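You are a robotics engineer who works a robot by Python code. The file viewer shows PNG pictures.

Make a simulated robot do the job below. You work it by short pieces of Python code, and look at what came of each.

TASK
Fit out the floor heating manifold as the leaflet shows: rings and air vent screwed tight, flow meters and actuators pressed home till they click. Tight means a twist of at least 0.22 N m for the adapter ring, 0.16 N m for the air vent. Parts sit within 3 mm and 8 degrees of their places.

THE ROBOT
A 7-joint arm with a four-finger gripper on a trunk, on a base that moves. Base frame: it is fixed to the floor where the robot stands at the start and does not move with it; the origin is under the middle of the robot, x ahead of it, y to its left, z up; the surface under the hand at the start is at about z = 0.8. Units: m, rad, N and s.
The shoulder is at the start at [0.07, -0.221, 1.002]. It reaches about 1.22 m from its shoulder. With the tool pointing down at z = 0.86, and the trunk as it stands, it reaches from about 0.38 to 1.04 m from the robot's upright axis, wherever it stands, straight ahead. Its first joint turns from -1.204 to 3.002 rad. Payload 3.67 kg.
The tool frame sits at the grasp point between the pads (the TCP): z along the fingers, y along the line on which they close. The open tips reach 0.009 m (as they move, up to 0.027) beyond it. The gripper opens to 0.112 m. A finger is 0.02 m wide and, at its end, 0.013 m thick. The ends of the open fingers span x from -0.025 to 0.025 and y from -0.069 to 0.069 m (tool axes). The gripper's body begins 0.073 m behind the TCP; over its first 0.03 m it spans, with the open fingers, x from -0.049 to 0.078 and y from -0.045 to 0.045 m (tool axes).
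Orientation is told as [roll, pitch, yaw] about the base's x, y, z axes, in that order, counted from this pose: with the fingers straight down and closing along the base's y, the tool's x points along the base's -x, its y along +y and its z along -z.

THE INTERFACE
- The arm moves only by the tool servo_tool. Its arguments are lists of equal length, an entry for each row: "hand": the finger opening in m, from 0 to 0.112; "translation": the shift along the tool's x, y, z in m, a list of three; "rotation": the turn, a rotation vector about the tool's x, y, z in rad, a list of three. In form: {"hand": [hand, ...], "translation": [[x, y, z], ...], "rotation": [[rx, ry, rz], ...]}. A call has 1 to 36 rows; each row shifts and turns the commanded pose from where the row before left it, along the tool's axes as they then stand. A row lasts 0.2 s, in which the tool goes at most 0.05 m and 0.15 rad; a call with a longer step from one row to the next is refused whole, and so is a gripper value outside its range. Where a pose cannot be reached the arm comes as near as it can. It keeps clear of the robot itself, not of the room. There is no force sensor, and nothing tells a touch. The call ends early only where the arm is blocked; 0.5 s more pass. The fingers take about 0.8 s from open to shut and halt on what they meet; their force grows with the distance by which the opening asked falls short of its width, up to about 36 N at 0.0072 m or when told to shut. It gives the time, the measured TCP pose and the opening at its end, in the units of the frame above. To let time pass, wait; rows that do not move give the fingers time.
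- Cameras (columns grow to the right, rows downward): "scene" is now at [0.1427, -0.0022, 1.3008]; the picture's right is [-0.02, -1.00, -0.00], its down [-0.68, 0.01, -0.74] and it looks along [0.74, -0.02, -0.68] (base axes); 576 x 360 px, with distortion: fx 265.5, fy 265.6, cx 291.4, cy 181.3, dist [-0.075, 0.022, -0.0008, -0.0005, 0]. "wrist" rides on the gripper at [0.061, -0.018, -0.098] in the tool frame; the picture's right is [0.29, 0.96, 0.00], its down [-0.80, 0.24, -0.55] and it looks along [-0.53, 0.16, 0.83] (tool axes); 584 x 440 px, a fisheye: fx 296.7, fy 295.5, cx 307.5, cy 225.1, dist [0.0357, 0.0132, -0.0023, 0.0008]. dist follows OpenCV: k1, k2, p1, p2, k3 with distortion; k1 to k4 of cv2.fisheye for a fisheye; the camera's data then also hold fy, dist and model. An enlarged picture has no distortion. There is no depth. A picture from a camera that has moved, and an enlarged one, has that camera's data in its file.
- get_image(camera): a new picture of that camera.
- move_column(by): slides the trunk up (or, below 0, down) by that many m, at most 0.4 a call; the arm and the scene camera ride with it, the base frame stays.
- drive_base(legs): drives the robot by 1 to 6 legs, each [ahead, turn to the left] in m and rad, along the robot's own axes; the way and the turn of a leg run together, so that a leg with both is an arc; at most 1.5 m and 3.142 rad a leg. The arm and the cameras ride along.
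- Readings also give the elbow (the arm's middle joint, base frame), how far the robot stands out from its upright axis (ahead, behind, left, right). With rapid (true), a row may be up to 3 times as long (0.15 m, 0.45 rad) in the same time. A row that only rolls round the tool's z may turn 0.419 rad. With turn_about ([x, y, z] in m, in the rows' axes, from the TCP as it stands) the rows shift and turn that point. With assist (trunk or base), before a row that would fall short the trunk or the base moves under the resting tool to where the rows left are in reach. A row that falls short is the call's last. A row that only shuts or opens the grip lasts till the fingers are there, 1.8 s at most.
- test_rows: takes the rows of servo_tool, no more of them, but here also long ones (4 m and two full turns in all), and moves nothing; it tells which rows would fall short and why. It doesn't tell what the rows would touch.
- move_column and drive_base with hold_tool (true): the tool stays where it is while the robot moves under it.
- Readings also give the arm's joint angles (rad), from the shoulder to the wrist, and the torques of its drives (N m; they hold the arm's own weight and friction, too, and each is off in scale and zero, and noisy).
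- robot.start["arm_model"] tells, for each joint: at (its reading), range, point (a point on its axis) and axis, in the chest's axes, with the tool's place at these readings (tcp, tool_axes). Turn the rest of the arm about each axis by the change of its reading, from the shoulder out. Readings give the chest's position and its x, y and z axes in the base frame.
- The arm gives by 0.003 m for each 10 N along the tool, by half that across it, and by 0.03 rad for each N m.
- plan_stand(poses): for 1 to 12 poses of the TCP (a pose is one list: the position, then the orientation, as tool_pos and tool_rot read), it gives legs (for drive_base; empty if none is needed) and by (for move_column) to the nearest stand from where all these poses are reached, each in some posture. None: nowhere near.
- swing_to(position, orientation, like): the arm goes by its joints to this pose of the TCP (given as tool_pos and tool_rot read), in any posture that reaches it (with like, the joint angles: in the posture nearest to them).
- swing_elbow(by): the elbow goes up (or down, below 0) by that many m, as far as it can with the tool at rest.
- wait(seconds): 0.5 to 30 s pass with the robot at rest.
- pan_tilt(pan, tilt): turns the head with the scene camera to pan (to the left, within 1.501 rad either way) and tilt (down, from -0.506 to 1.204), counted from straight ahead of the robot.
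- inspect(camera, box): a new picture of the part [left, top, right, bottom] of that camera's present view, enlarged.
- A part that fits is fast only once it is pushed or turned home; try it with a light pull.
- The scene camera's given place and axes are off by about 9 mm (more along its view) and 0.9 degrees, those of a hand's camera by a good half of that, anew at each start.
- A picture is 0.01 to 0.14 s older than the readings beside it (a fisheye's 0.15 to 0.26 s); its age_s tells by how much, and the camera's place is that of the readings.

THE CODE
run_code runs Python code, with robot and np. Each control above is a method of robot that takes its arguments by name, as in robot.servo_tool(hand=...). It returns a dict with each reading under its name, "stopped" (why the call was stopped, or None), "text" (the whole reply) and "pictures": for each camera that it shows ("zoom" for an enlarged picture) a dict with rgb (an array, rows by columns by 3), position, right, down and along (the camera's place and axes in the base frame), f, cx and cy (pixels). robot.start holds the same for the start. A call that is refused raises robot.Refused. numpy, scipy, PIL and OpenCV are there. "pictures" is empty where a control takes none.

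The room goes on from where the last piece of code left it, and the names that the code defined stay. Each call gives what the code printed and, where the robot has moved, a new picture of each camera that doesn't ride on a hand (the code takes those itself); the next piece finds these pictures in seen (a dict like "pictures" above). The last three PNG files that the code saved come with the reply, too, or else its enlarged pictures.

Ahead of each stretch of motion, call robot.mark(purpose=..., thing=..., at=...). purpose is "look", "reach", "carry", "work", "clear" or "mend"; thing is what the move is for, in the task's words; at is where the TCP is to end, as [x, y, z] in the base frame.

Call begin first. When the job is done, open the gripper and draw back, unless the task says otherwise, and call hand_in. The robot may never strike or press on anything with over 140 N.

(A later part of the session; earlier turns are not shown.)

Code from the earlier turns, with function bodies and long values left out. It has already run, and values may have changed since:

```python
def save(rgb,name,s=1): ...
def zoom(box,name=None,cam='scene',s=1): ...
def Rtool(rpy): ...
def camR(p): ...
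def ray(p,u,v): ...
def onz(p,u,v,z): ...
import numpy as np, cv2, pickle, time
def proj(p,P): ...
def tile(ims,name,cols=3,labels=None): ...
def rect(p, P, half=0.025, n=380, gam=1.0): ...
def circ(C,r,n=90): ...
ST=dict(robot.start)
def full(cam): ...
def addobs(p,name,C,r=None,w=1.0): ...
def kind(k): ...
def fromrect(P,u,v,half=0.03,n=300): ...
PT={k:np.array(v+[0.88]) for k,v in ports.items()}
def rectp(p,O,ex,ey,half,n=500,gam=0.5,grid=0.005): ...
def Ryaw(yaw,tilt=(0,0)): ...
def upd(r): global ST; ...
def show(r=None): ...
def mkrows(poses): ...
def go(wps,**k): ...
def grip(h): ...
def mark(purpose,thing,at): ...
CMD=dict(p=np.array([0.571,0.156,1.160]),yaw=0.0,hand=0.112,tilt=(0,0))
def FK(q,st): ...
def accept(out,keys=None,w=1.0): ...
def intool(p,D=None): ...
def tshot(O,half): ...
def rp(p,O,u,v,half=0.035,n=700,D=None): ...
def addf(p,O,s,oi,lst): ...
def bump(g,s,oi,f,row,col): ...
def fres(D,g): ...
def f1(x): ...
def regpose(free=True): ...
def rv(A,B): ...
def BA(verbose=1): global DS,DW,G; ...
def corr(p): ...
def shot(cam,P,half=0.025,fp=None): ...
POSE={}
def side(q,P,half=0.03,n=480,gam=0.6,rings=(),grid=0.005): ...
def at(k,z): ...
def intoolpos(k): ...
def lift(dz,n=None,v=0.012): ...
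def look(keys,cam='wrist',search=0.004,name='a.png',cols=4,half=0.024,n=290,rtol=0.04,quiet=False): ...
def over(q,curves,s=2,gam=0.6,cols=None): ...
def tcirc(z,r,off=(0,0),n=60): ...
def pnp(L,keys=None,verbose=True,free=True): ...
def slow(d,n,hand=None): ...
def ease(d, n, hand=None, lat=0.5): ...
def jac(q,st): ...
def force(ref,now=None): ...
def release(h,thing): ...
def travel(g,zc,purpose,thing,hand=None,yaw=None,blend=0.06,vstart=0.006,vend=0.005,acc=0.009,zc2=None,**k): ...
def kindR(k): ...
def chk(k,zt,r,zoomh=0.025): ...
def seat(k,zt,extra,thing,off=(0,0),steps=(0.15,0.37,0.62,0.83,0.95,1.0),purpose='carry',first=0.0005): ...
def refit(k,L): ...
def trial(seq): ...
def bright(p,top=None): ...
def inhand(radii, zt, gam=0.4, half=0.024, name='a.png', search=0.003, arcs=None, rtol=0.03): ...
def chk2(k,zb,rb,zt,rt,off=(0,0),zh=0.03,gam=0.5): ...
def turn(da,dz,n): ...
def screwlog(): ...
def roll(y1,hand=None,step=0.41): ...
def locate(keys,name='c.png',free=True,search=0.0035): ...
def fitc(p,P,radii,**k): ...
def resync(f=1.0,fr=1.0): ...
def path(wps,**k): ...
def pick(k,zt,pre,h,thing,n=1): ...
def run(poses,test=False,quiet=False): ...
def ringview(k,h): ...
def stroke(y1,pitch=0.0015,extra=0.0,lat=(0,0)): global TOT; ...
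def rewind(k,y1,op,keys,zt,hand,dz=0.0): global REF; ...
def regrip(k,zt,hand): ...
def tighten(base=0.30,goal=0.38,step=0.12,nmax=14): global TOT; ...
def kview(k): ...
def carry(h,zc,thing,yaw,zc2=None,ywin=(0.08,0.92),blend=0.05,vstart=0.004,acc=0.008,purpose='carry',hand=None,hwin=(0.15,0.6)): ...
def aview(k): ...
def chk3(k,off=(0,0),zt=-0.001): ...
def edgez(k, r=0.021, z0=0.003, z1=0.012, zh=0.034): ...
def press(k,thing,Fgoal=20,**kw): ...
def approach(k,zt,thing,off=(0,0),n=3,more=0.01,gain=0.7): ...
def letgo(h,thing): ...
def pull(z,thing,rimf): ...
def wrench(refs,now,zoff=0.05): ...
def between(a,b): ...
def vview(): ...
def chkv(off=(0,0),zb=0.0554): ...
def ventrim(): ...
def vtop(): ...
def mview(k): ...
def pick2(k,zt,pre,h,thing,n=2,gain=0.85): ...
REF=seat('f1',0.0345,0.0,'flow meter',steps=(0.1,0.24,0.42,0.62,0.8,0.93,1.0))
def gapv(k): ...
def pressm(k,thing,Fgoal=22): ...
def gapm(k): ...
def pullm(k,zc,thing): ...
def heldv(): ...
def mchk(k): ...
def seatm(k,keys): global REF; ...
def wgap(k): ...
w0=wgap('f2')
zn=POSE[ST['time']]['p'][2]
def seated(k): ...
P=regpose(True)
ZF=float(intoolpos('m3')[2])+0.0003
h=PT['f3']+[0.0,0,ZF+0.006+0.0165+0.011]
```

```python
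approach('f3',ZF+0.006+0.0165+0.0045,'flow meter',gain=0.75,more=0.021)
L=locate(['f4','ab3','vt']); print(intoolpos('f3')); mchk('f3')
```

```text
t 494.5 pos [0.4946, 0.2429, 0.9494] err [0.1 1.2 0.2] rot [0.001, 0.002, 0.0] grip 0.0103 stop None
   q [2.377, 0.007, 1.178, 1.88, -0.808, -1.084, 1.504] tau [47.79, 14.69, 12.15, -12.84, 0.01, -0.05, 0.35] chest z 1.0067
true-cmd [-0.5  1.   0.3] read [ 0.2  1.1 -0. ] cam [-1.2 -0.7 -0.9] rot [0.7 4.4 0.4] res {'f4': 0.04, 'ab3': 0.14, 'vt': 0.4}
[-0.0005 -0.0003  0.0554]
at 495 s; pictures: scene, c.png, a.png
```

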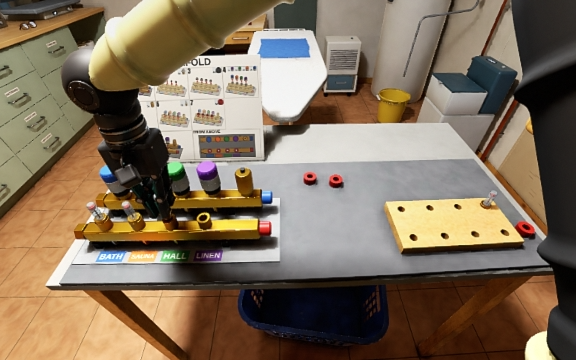

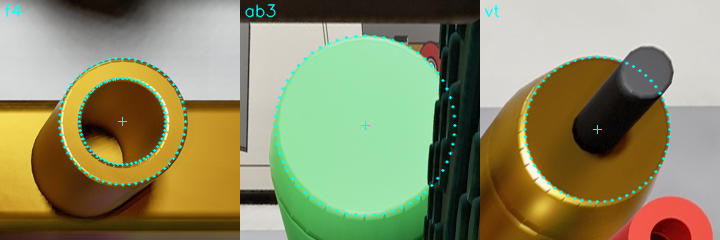

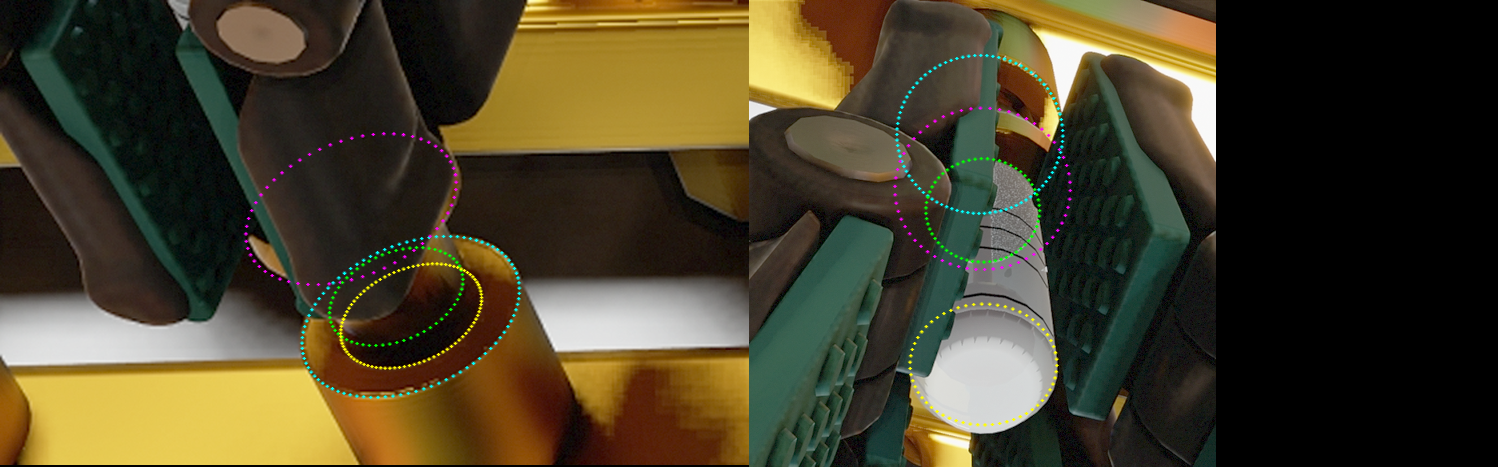

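```python
seatm('f3',['f4']); w0=wgap('f3'); save(w0,'c.png')
```

```text
seat corr [  0.4  -0.2 -20.9]
t 496.9 pos [0.4932, 0.2417, 0.9289] err [-1.7  0.3  0.6] rot [0.003, 0.002, 0.0] grip 0.0103 stop None
   q [2.37, -0.005, 1.155, 1.895, -0.822, -1.045, 1.513] tau [46.99, 13.7, 10.13, -11.11, 0.12, -0.4, 0.34] chest z 1.0068
force [0.5 1.6 3.4]
6.5 [ 4.9 -0.6 20.5] [0.4929, 0.2418, 0.9288] 0.0103
true-cmd [-0.7  0.6  6.5] read [-2.1  0.4  7. ] cam [-1.7  0.3  6.2] rot [ 5.5  1.4 -2.2] res {'f4': 0.06}
[-0.0001  0.0003  0.0342] [ 4.3  0.  19.5]
at 498 s; pictures: scene, a.png, b.png, c.png
```

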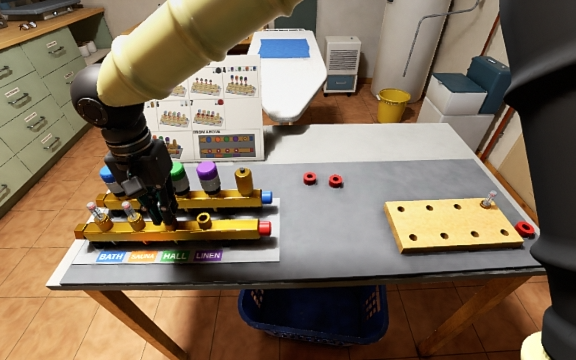

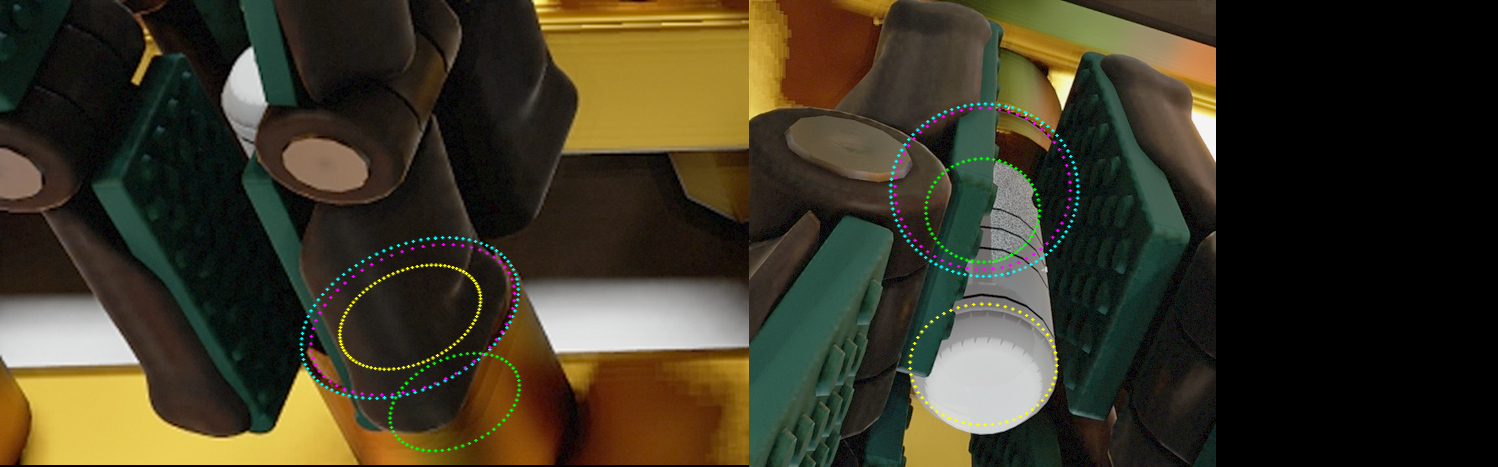

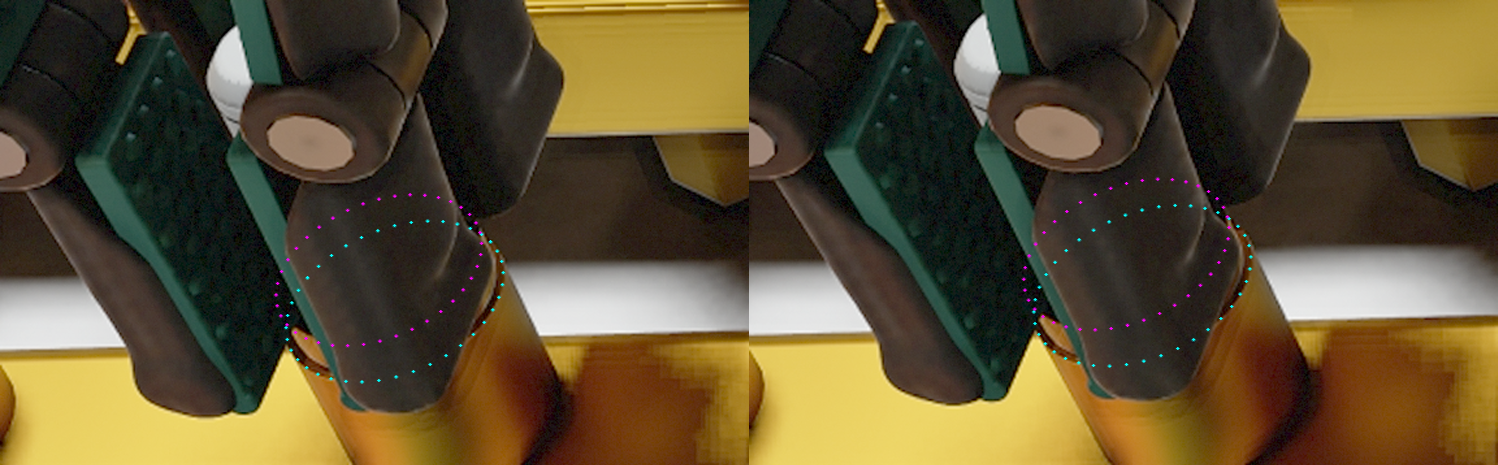

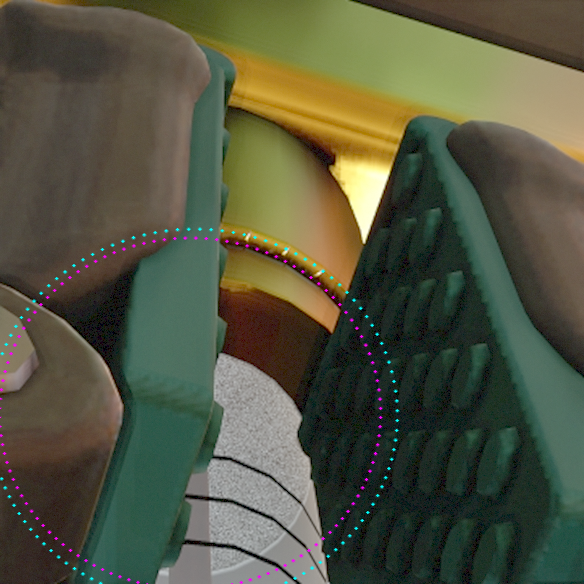

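```python
zn=POSE[ST['time']]['p'][2]; print(zn)
pullm('f3',zn+0.0018,'flow meter')
L=locate(['f4']); print(intoolpos('f3'),force(REF)); tile([w0,wgap('f3')],'b.png',2)
```

```text
0.9283800311927519
pull [ 4.8  1.1 -4.6] [0.4929, 0.2418, 0.9288]
true-cmd [-0.7  0.8 -1.5] read [-2.1  0.4 -1.4] cam [-1.8  0.3 -2.2] rot [ 4.3  2.4 -1.8] res {'f4': 0.06}
[-0.0002  0.0001  0.0345] [ 4.9  1.1 -3.5]
at 500 s; pictures: scene, c.png, b.png
```

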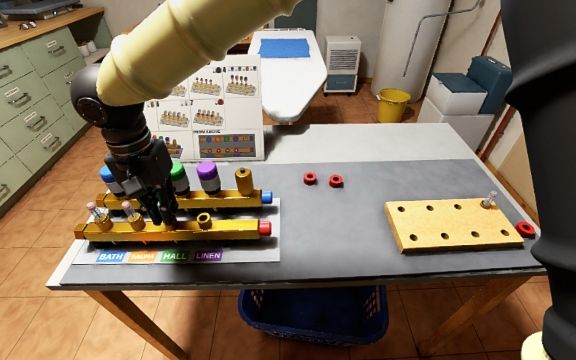

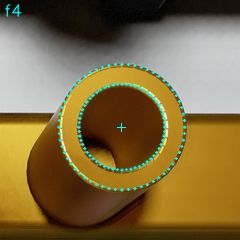

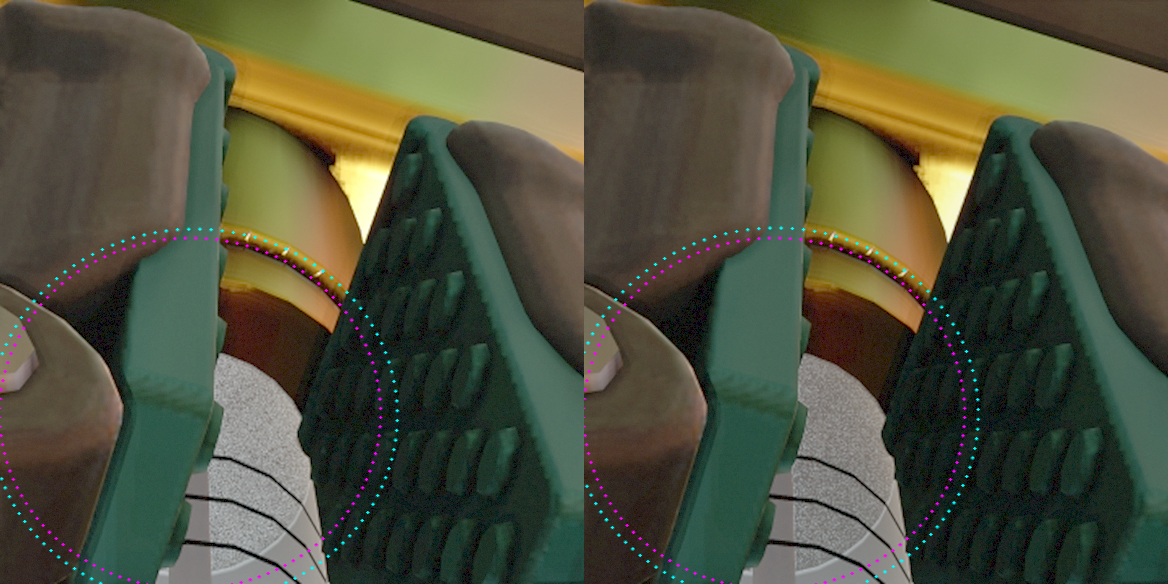

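```python
release(0.038,'flow meter')
h=PT['m4']+[-0.001,0,0.0347]
carry(h,1.0,'flow meter',0.0,purpose='reach')
L=locate(['m4']); print(intoolpos('m4')); save(mview('m4'),'a.png')
tile([seated('f2'),seated('f3')],'b.png',2)
```

```text
24 every row is in reach
t 505.5 pos [0.5536, -0.4719, 0.8758] err [ 0.4 -0.7 -0.2] rot [-0.004, 0.003, 0.001] grip 0.0376 stop None
   q [2.592, 1.41, 0.665, 2.126, -1.4, -1.593, 0.646] tau [30.51, -33.96, 18.65, -3.63, -0.05, -0.15, 0.35] chest z 1.0072
true-cmd [-0.6 -0.4 -0.1] read [ 0.6 -0.9  0.1] cam [-0.8 -0.6  0. ] rot [-1.4  2.1  2. ] res {'m4': 0.03}
[-0.0017  0.0005  0.0346]
at 506 s; pictures: scene, c.png, a.png, b.png
```

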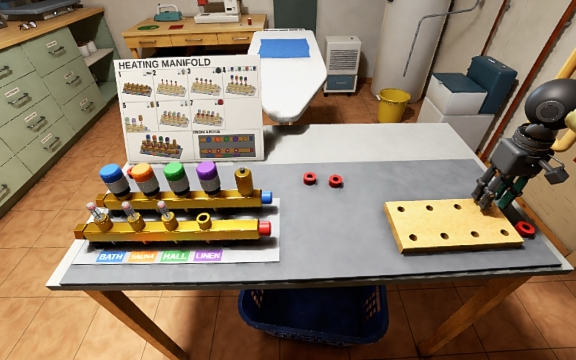

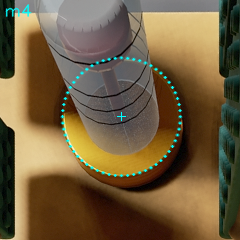

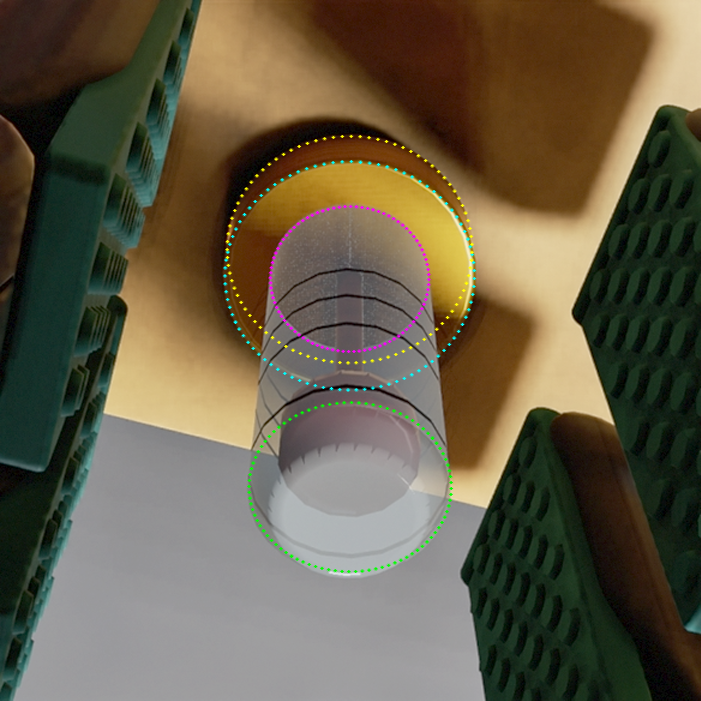

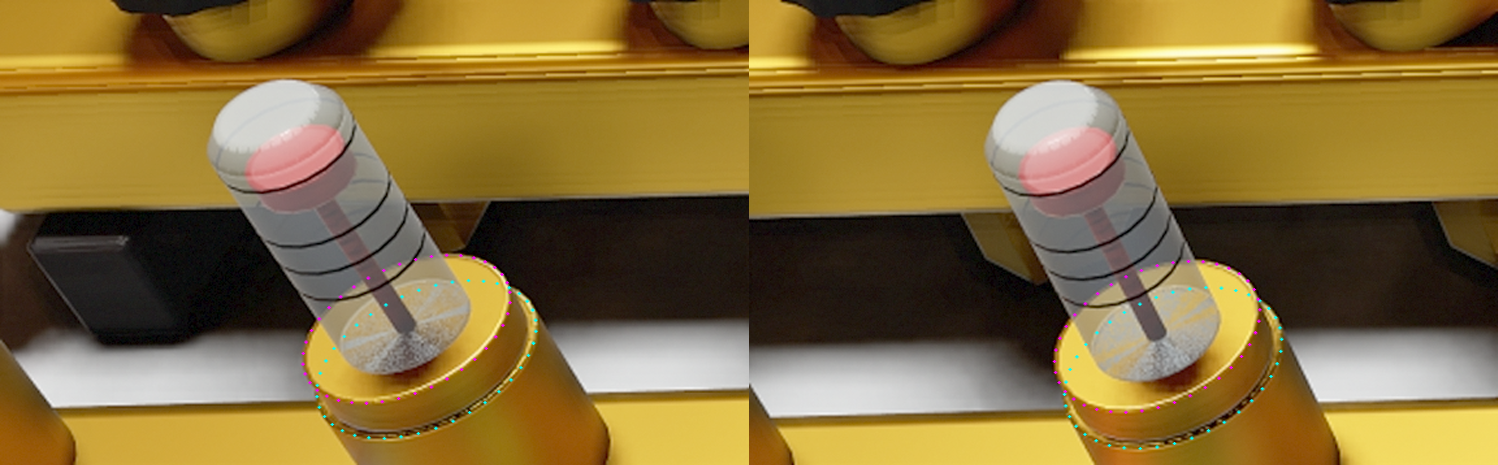

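```python
L4=look(['r4'],search=0.004,name='d.png',quiet=False,n=240,cols=5)
resync(0.5,0.7)
pick2('m4',0.029,0.021,0.006,'flow meter',n=2,gain=0.85)
upd(robot.wait(seconds=0.5)); P=regpose(True); P['p']=(P['rp']+P['kp'])/2
print(intoolpos('m4'))
assert 0.0098<ST['grip_width']<0.0112
ZF=float(intoolpos('m4')[2])+0.0003
h=PT['f4']+[0.0,0,ZF+0.006+0.0165+0.011]
carry(h,1.0,'flow meter',0.0)
L=locate(['ab4','vt','mf3']); print(intoolpos('f4')); mchk('f4'); save(full('wrist')['rgb'],'b.png',1.5)
```

```text
Traceback (most recent call last):
  File "code146", line 1, in <module>
    L4=look(['r4'],search=0.004,name='d.png',quiet=False,n=240,cols=5)
  File "code23", line 10, in look
    if name: tile(vs,name,cols,lab)
             ~~~~^^^^^^^^^^^^^^^^^^
ValueError: max() iterable argument is empty
at 506 s; pictures: none, as the robot has not moved
```

```python
resync(0.5,0.7)
pick2('m4',0.029,0.021,0.006,'flow meter',n=2,gain=0.85)
upd(robot.wait(seconds=0.5)); P=regpose(True); P['p']=(P['rp']+P['kp'])/2
print(intoolpos('m4'))
assert 0.0098<ST['grip_width']<0.0112
ZF=float(intoolpos('m4')[2])+0.0003
h=PT['f4']+[0.0,0,ZF+0.006+0.0165+0.011]
carry(h,1.0,'flow meter',0.0)
L=locate(['ab4','vt','mf3']); print(intoolpos('f4')); mchk('f4'); save(full('wrist')['rgb'],'b.png',1.5)
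```

```text
pick corr [ 1.4  0.4 -5.6]
t 507.2 pos [0.5553, -0.4714, 0.8707] err [ 1.  -0.4  0.4] rot [-0.002, 0.003, 0.001] grip 0.0105 stop None
   q [2.583, 1.408, 0.66, 2.124, -1.405, -1.581, 0.646] tau [29.08, -34.33, 17.25, -3.57, 0.18, 0.0, 0.37] chest z 1.0072
[0.0005 0.0006 0.029 ]
22 every row is in reach
t 512.6 pos [0.4944, 0.1733, 0.9554] err [ 0.2  0.7 -1.6] rot [-0.002, 0.003, 0.001] grip 0.0105 stop None
   q [2.405, 0.133, 1.15, 1.995, -0.831, -1.084, 1.482] tau [48.08, 10.22, 12.18, -12.79, -0.09, -0.11, 0.19] chest z 1.0067
true-cmd [-0.2  0.9 -0.3] read [ 0.2  0.7 -1.4] cam [-0.3  0.3 -0.9] rot [0.1 2.5 3. ] res {'ab4': 0.34, 'vt': 0.63, 'mf3': 0.04}
[-0.0004 -0.0009  0.0625]
at 513 s; pictures: scene, c.png, a.png, b.png
```

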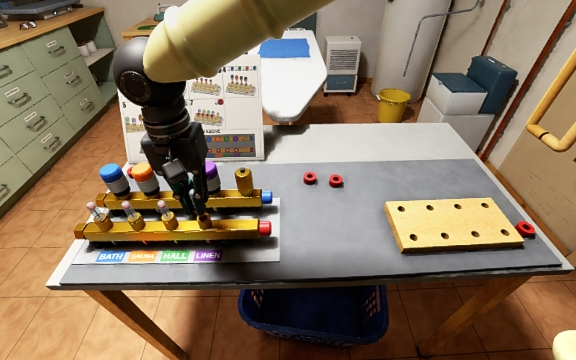

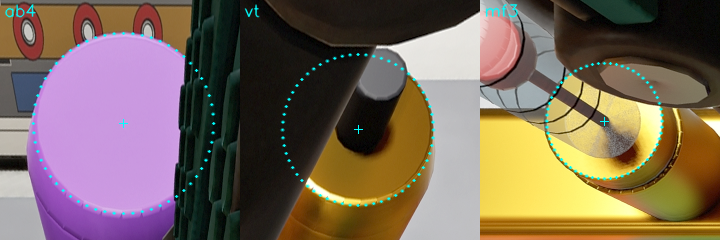

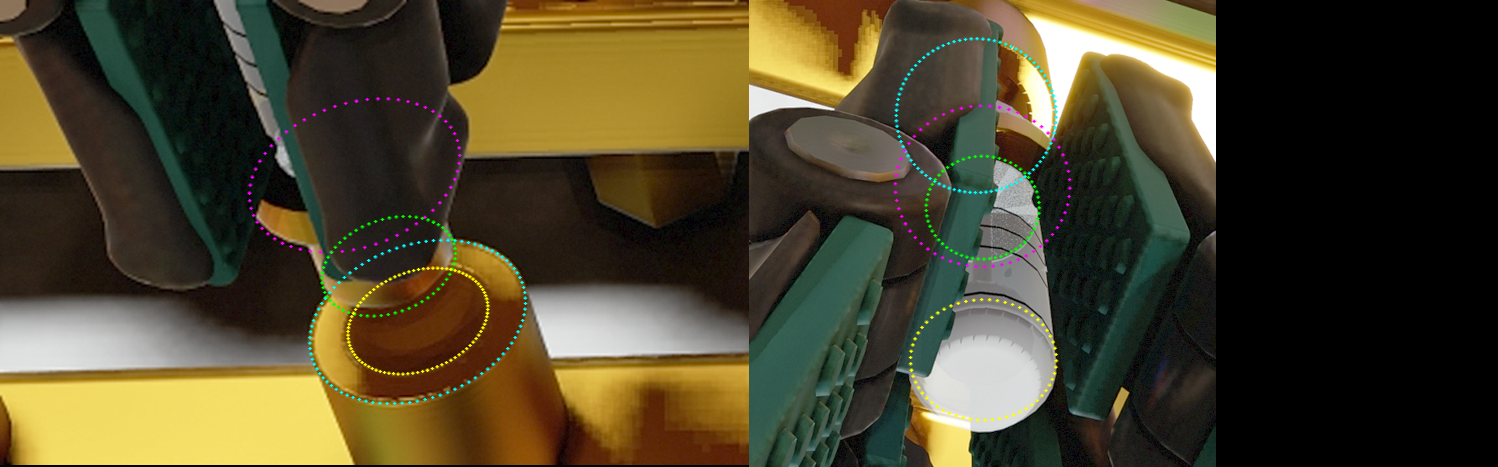

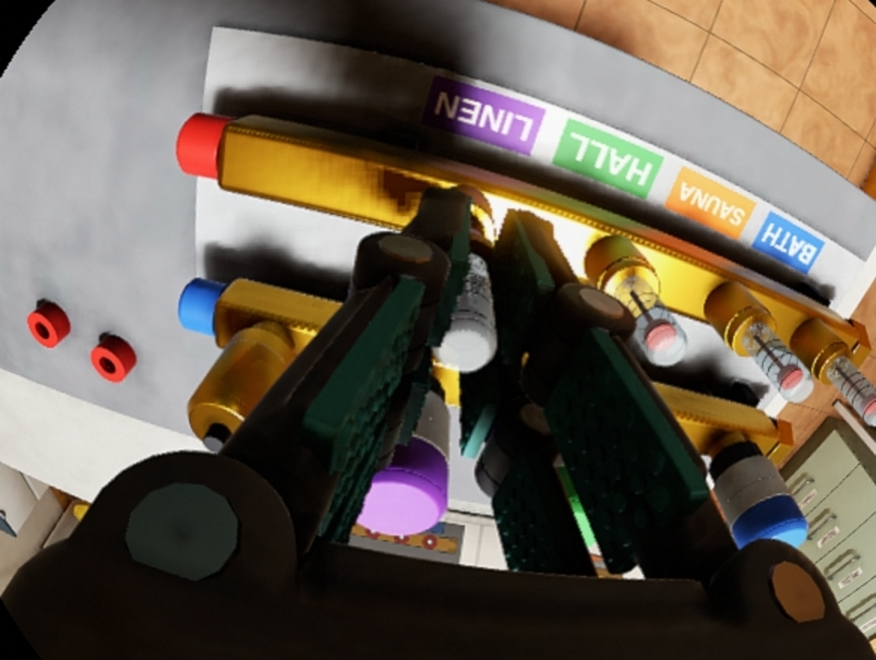

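```python
ZF=0.0287
approach('f4',ZF+0.006+0.0165+0.004,'flow meter',gain=0.8,more=0.021)
L=locate(['ab4','mf3','mf2']); print(intoolpos('f4')); mchk('f4')
```

```text
t 514.0 pos [0.4945, 0.1742, 0.9491] err [ 0.1  1.9 -0.5] rot [-0.002, 0.003, 0.001] grip 0.0105 stop None
   q [2.403, 0.127, 1.143, 1.998, -0.836, -1.072, 1.485] tau [47.63, 9.93, 12.23, -12.61, -0.13, -0.07, 0.33] chest z 1.0067
true-cmd [-0.3  2.1 -0. ] read [ 0.   2.  -0.5] cam [-1.6  1.3  0. ] rot [-1.   2.8 -0.1] res {'ab4': 0.08, 'mf3': 0.14, 'mf2': 0.15}
[-0.0003 -0.0018  0.0553]
at 515 s; pictures: scene, c.png, a.png
```

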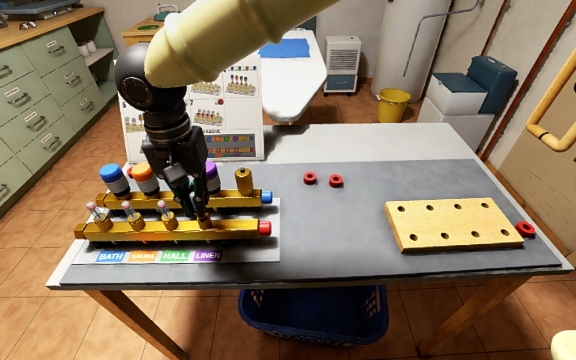

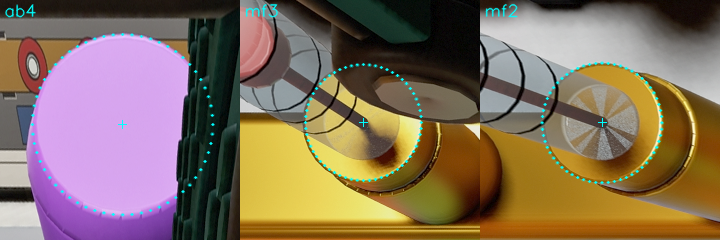

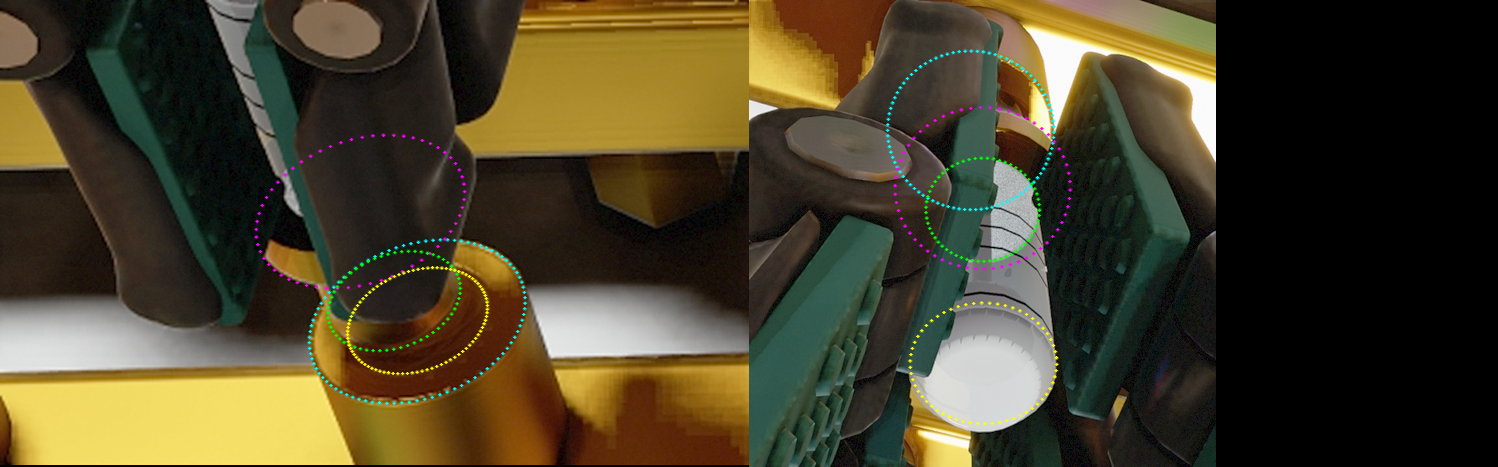

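```python
approach('f4',ZF+0.006+0.0165+0.002,'flow meter',n=2,gain=0.9,more=0.019)
L=locate(['ab4','mf3','mf2']); print(intoolpos('f4')); mchk('f4')
```

```text
t 515.4 pos [0.4955, 0.1719, 0.9474] err [ 1.   0.2 -0. ] rot [-0.002, -0.008, 0.002] grip 0.0105 stop None
   q [2.407, 0.127, 1.136, 2.005, -0.845, -1.063, 1.489] tau [47.93, 9.58, 11.84, -12.27, 0.19, -0.13, 0.31] chest z 1.0067
true-cmd [0.4 0.7 0.1] read [0.8 0.2 0.1] cam [ 0.7 -0.3 -0.1] rot [-0.6 -5.4 -0.4] res {'ab4': 0.07, 'mf3': 0.08, 'mf2': 0.17}
[0.0009 0.0002 0.0533]
at 516 s; pictures: scene, c.png, a.png
```

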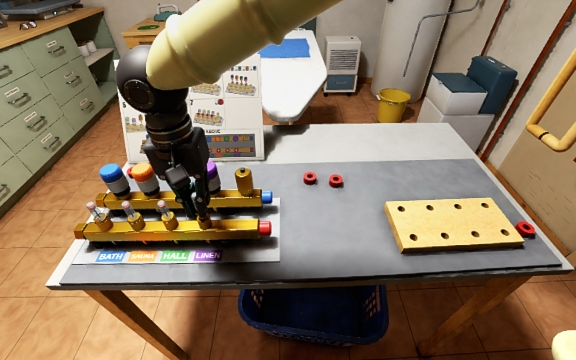

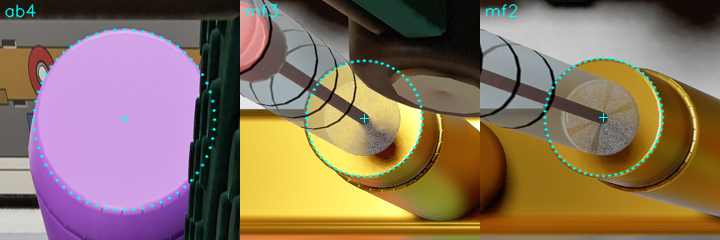

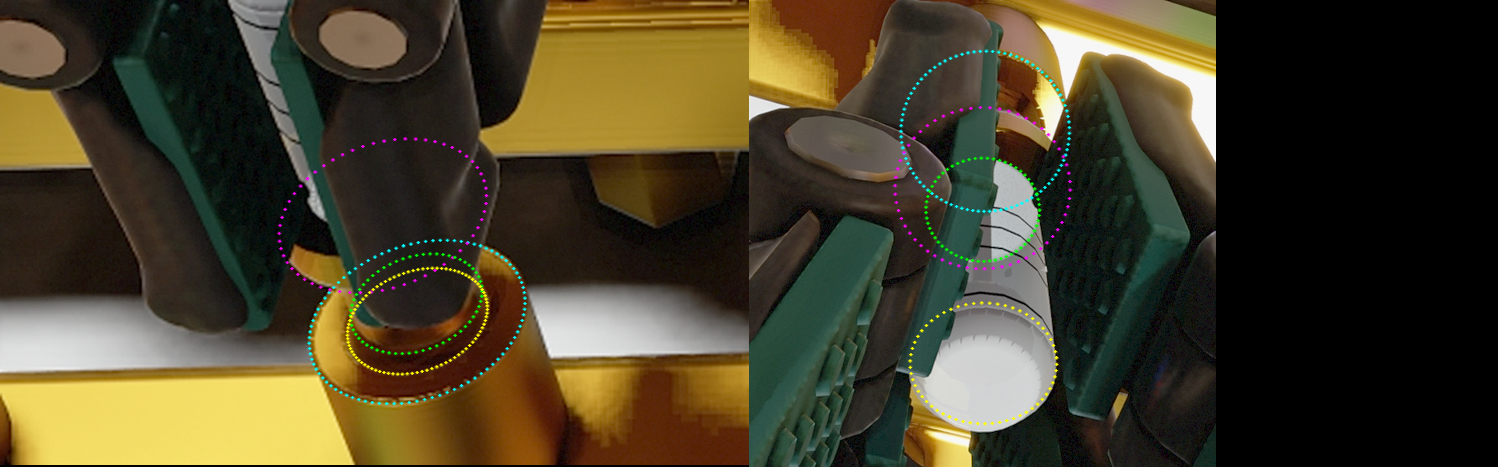

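```python
seatm('f4',['mf3','mf2']); w0=wgap('f4'); save(w0,'d.png')
```

```text
seat corr [ -0.8   0.1 -18.7]
t 517.9 pos [0.493, 0.1719, 0.9294] err [-0.6  0.   0.6] rot [0.0, -0.008, 0.002] grip 0.0105 stop None
   q [2.389, 0.119, 1.124, 2.019, -0.871, -1.035, 1.508] tau [45.35, 7.93, 10.99, -10.02, 0.41, -0.31, 0.33] chest z 1.0065
force [2.3 0.6 5.2]
6.4 [-1.3  0.1 28.6] [0.493, 0.1718, 0.9294] 0.0105
true-cmd [-0.   0.4  6.6] read [-0.6 -0.1  7. ] cam [-1.1  0.6  6.9] rot [ 3.8 -8.8  0.1] res {'mf3': 0.15, 'mf2': 0.13}
[-0.0003  0.0002  0.0348] [ 0.7  1.  24.2]
at 520 s; pictures: scene, a.png, b.png, d.png
```

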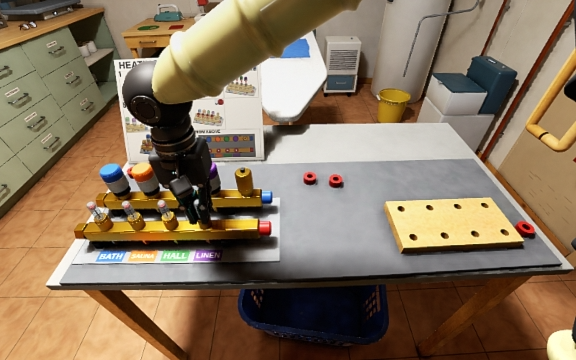

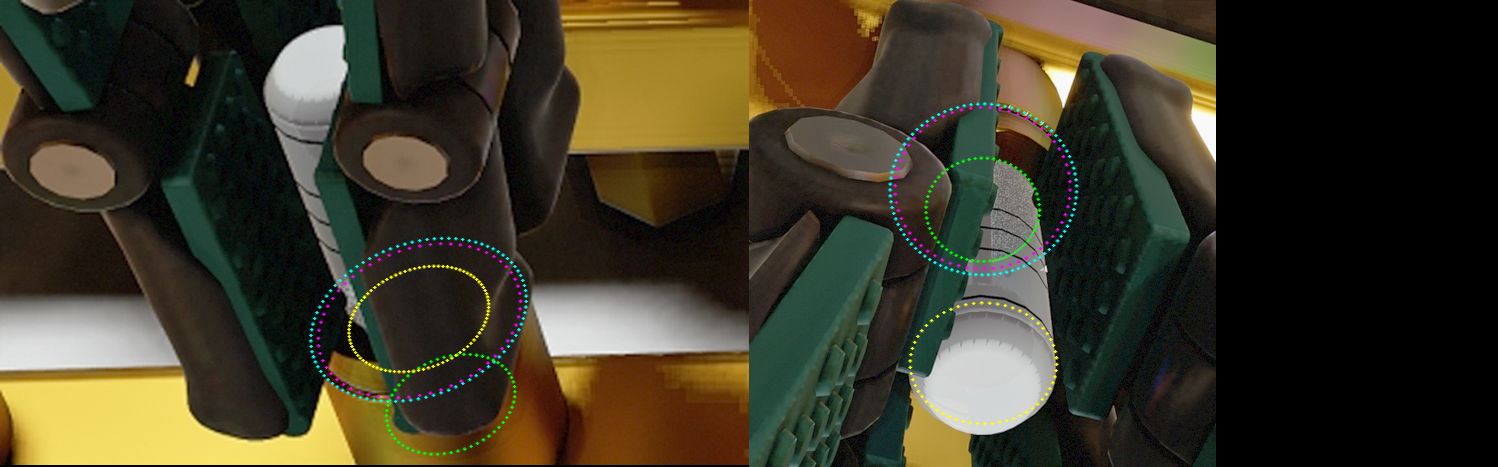

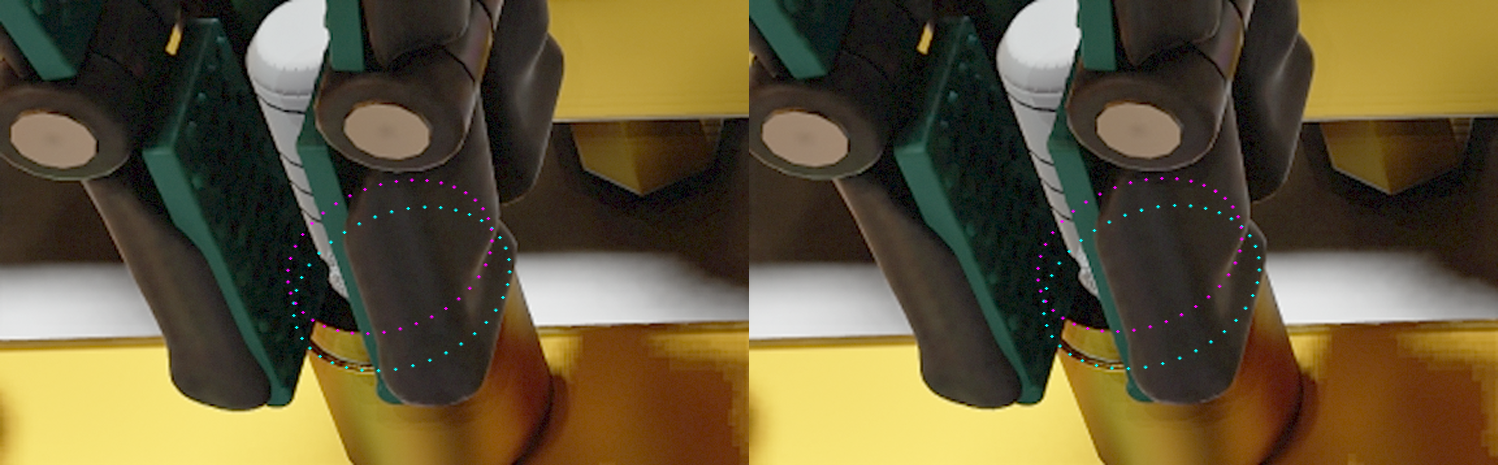

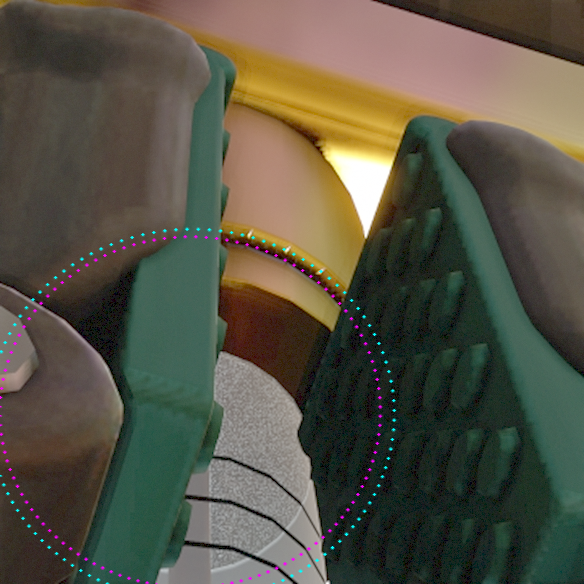

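```python
zn=POSE[ST['time']]['p'][2]; print(zn)
pullm('f4',zn+0.0018,'flow meter')
L=locate(['mf3','mf2']); print(intoolpos('f4'),force(REF)); tile([w0,wgap('f4')],'b.png',2)
# reach tests for the red rings
def tyaw(p,yaws):
    for y in yaws:
        ps=[(CMD['p']+[0,0,0.06],CMD['yaw'],0.04,(0,0)),(np.array([p[0],p[1],1.0]),y/2,0.04,(0,0)),(np.array(p),y,0.04,(0,0))]
        try: print(np.round(p,3),y,robot.test_rows(**mkrows(ps))['text'][:200])
        except Exception as e: print(y,e)
tyaw(PT['r2']+[0,0,0.01],[0,3.14,4.2])
tyaw(PT['r1']+[0,0,0.01],[0,3.14,4.2])
tyaw(PT['r4']+[0,0,0.01],[1.57,3.14,4.2])
for k in['f1','f4']: tyaw(PT[k]+[0,0,0.02],[-1.5,-1.35,4.2,4.4])
```

```text
0.92901683039563
pull [ 0.1  0.8 -2.9] [0.4931, 0.1719, 0.9294]
true-cmd [ 0.   0.3 -1.7] read [-0.5  0.  -1.4] cam [-1.   0.6 -1.4] rot [ 1.6 -7.   0.5] res {'mf3': 0.19, 'mf2': 0.19}
[-0.0003  0.0003  0.0349] [-0.6  0.8 -2.7]
[ 0.683 -0.057  0.84 ] 0 every row is in reach
[ 0.683 -0.057  0.84 ] 3.14 every row is in reach
[ 0.683 -0.057  0.84 ] 4.2 every row is in reach
[0.728 0.44  0.84 ] 0 every row is in reach
[0.728 0.44  0.84 ] 3.14 every row is in reach
[0.728 0.44  0.84 ] 4.2 every row is in reach
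[ 0.49  -0.537  0.84 ] 1.57 every row is in reach
[ 0.49  -0.537  0.84 ] 3.14 every row is in reach
[ 0.49  -0.537  0.84 ] 4.2 would fall short: row 3 (row 3: joint 7 at its end (1 is at the shoulder); short by 0.05 m and 0.646 rad; another posture of the arm reaches the last pose; with assist the robot looks for a place from
[0.494 0.382 0.914] -1.5 every row is in reach
[0.494 0.382 0.914] -1.35 every row is in reach
[0.494 0.382 0.914] 4.2 every row is in reach
[0.494 0.382 0.914] 4.4 every row is in reach
[0.494 0.173 0.914] -1.5 every row is in reach
[0.494 0.173 0.914] -1.35 every row is in reach
[0.494 0.173 0.914] 4.2 every row is in reach
[0.494 0.173 0.914] 4.4 every row is in reach
at 521 s; pictures: scene, c.png, b.png
```

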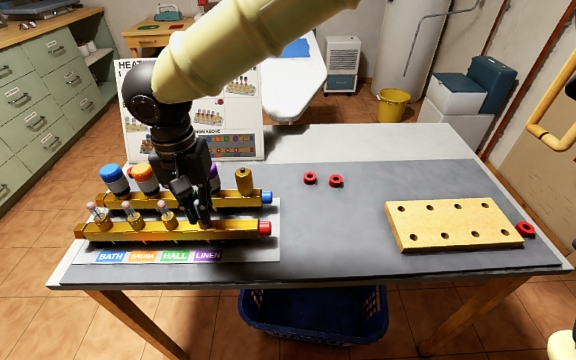

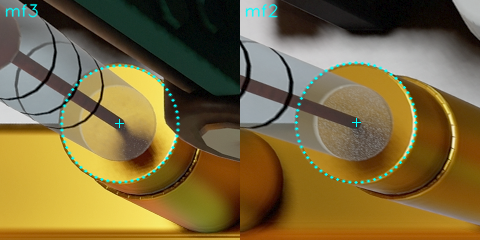

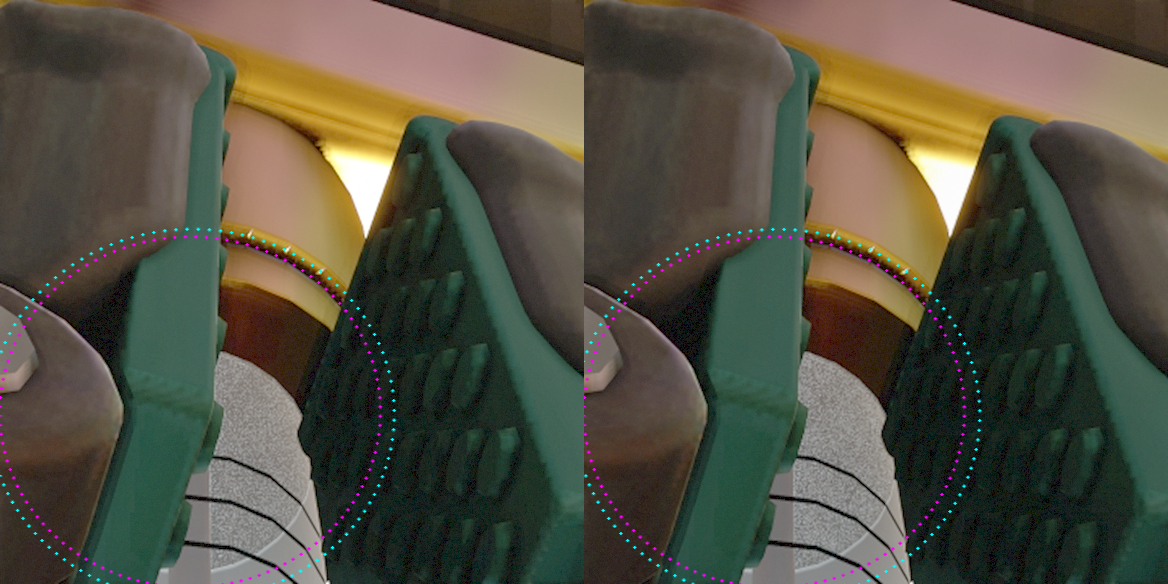

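```python
release(0.038,'flow meter')
h=PT['r2']+[0,0,0.028]
carry(h,1.0,'red ring',1.7,purpose='reach',hand=0.056,ywin=(0.2,0.9),hwin=(0.25,0.7))
L=locate(['r2','r3']); print(intoolpos('r2')); save(full('wrist')['rgb'],'b.png',1.5)
z=zoom([110,55,270,165],'a.png',s=2)
```

```text
20 every row is in reach
t 526.5 pos [0.6835, -0.0602, 0.8581] err [ 0.9 -3.2 -0. ] rot [-0.002, 0.002, 1.695] grip 0.0554 stop None
   q [2.004, 0.595, 1.178, 1.913, -1.278, -1.332, -0.485] tau [60.78, -3.66, 18.22, -6.17, -0.12, -0.06, 0.34] chest z 1.0075
true-cmd [ 0.4 -2.7 -0.9] read [ 0.9 -3.2  0.1] cam [-0.3 -2.7 -2.3] rot [-2.5 -0.5 -5.1] res {'r2': 0.02, 'r3': 0.01}
[-0.0028  0.0001  0.0271]
at 527 s; pictures: scene, c.png, b.png, a.png
```

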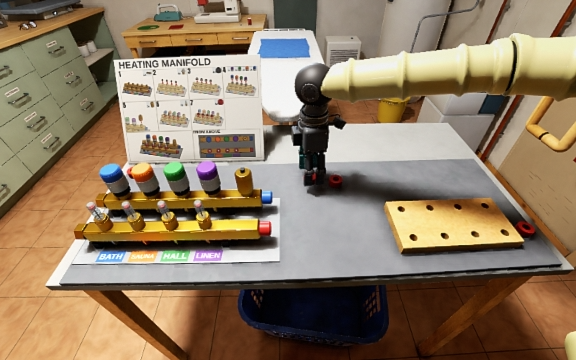

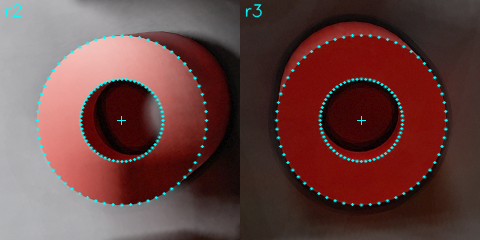

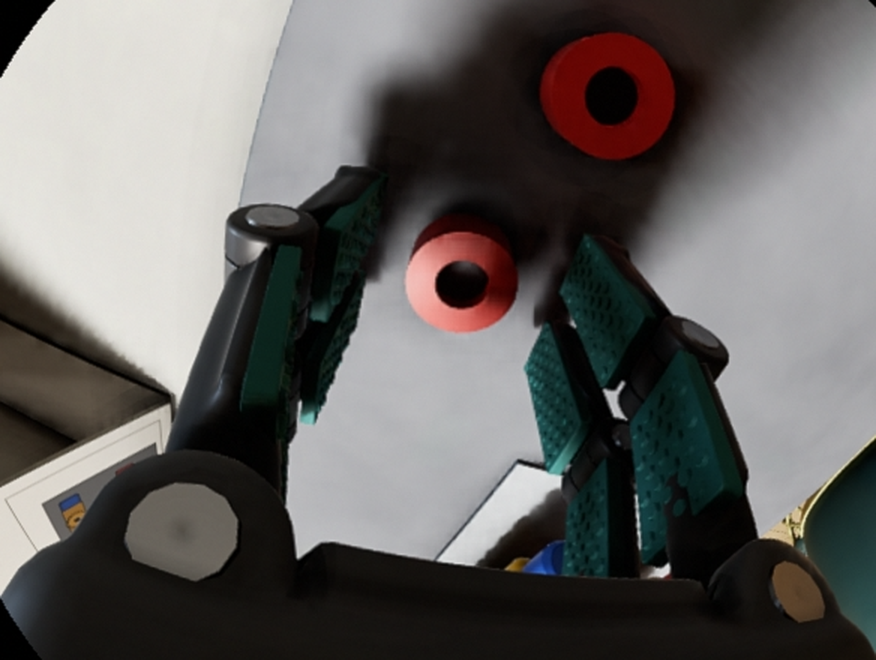

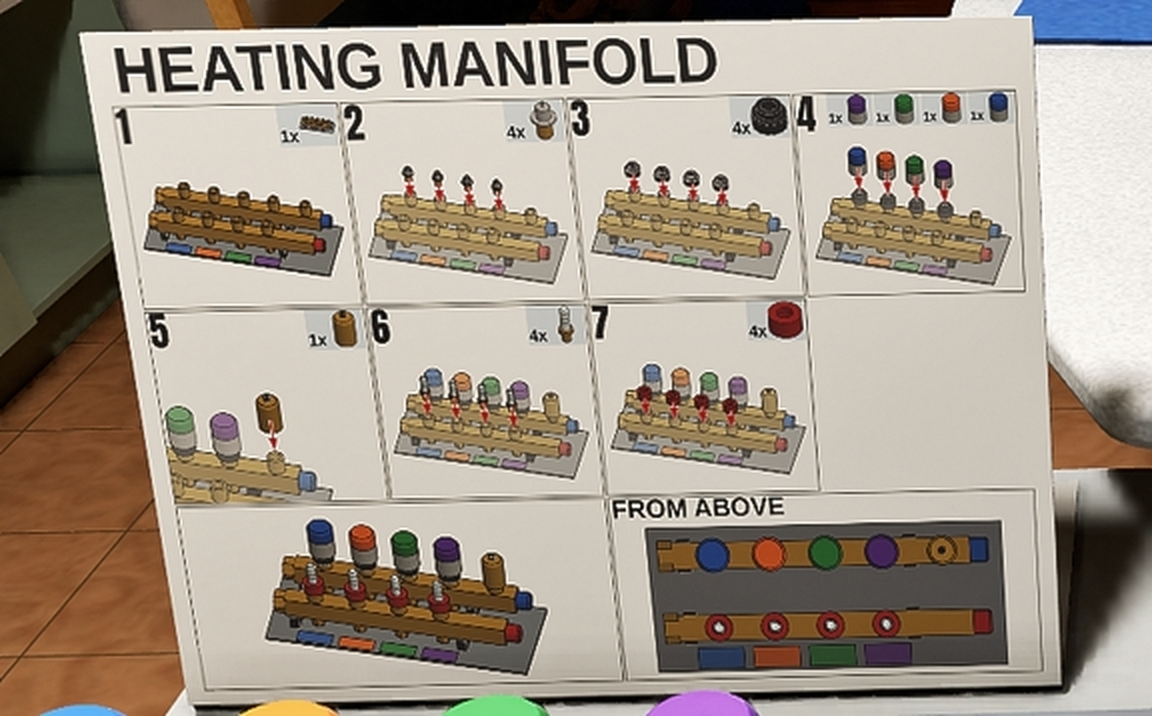

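```python
z=zoom([190,94,228,124],'a.png',s=2); z=zoom([143,122,191,152],'b.png',s=2)
z=shot('wrist',PT['r3']-[0,0,0.005],0.022); save((255*(np.asarray(z['rgb'])/255.)**0.4),'c.png',1.5)
```

```text
at 527 s; pictures: a.png, b.png, c.png
```

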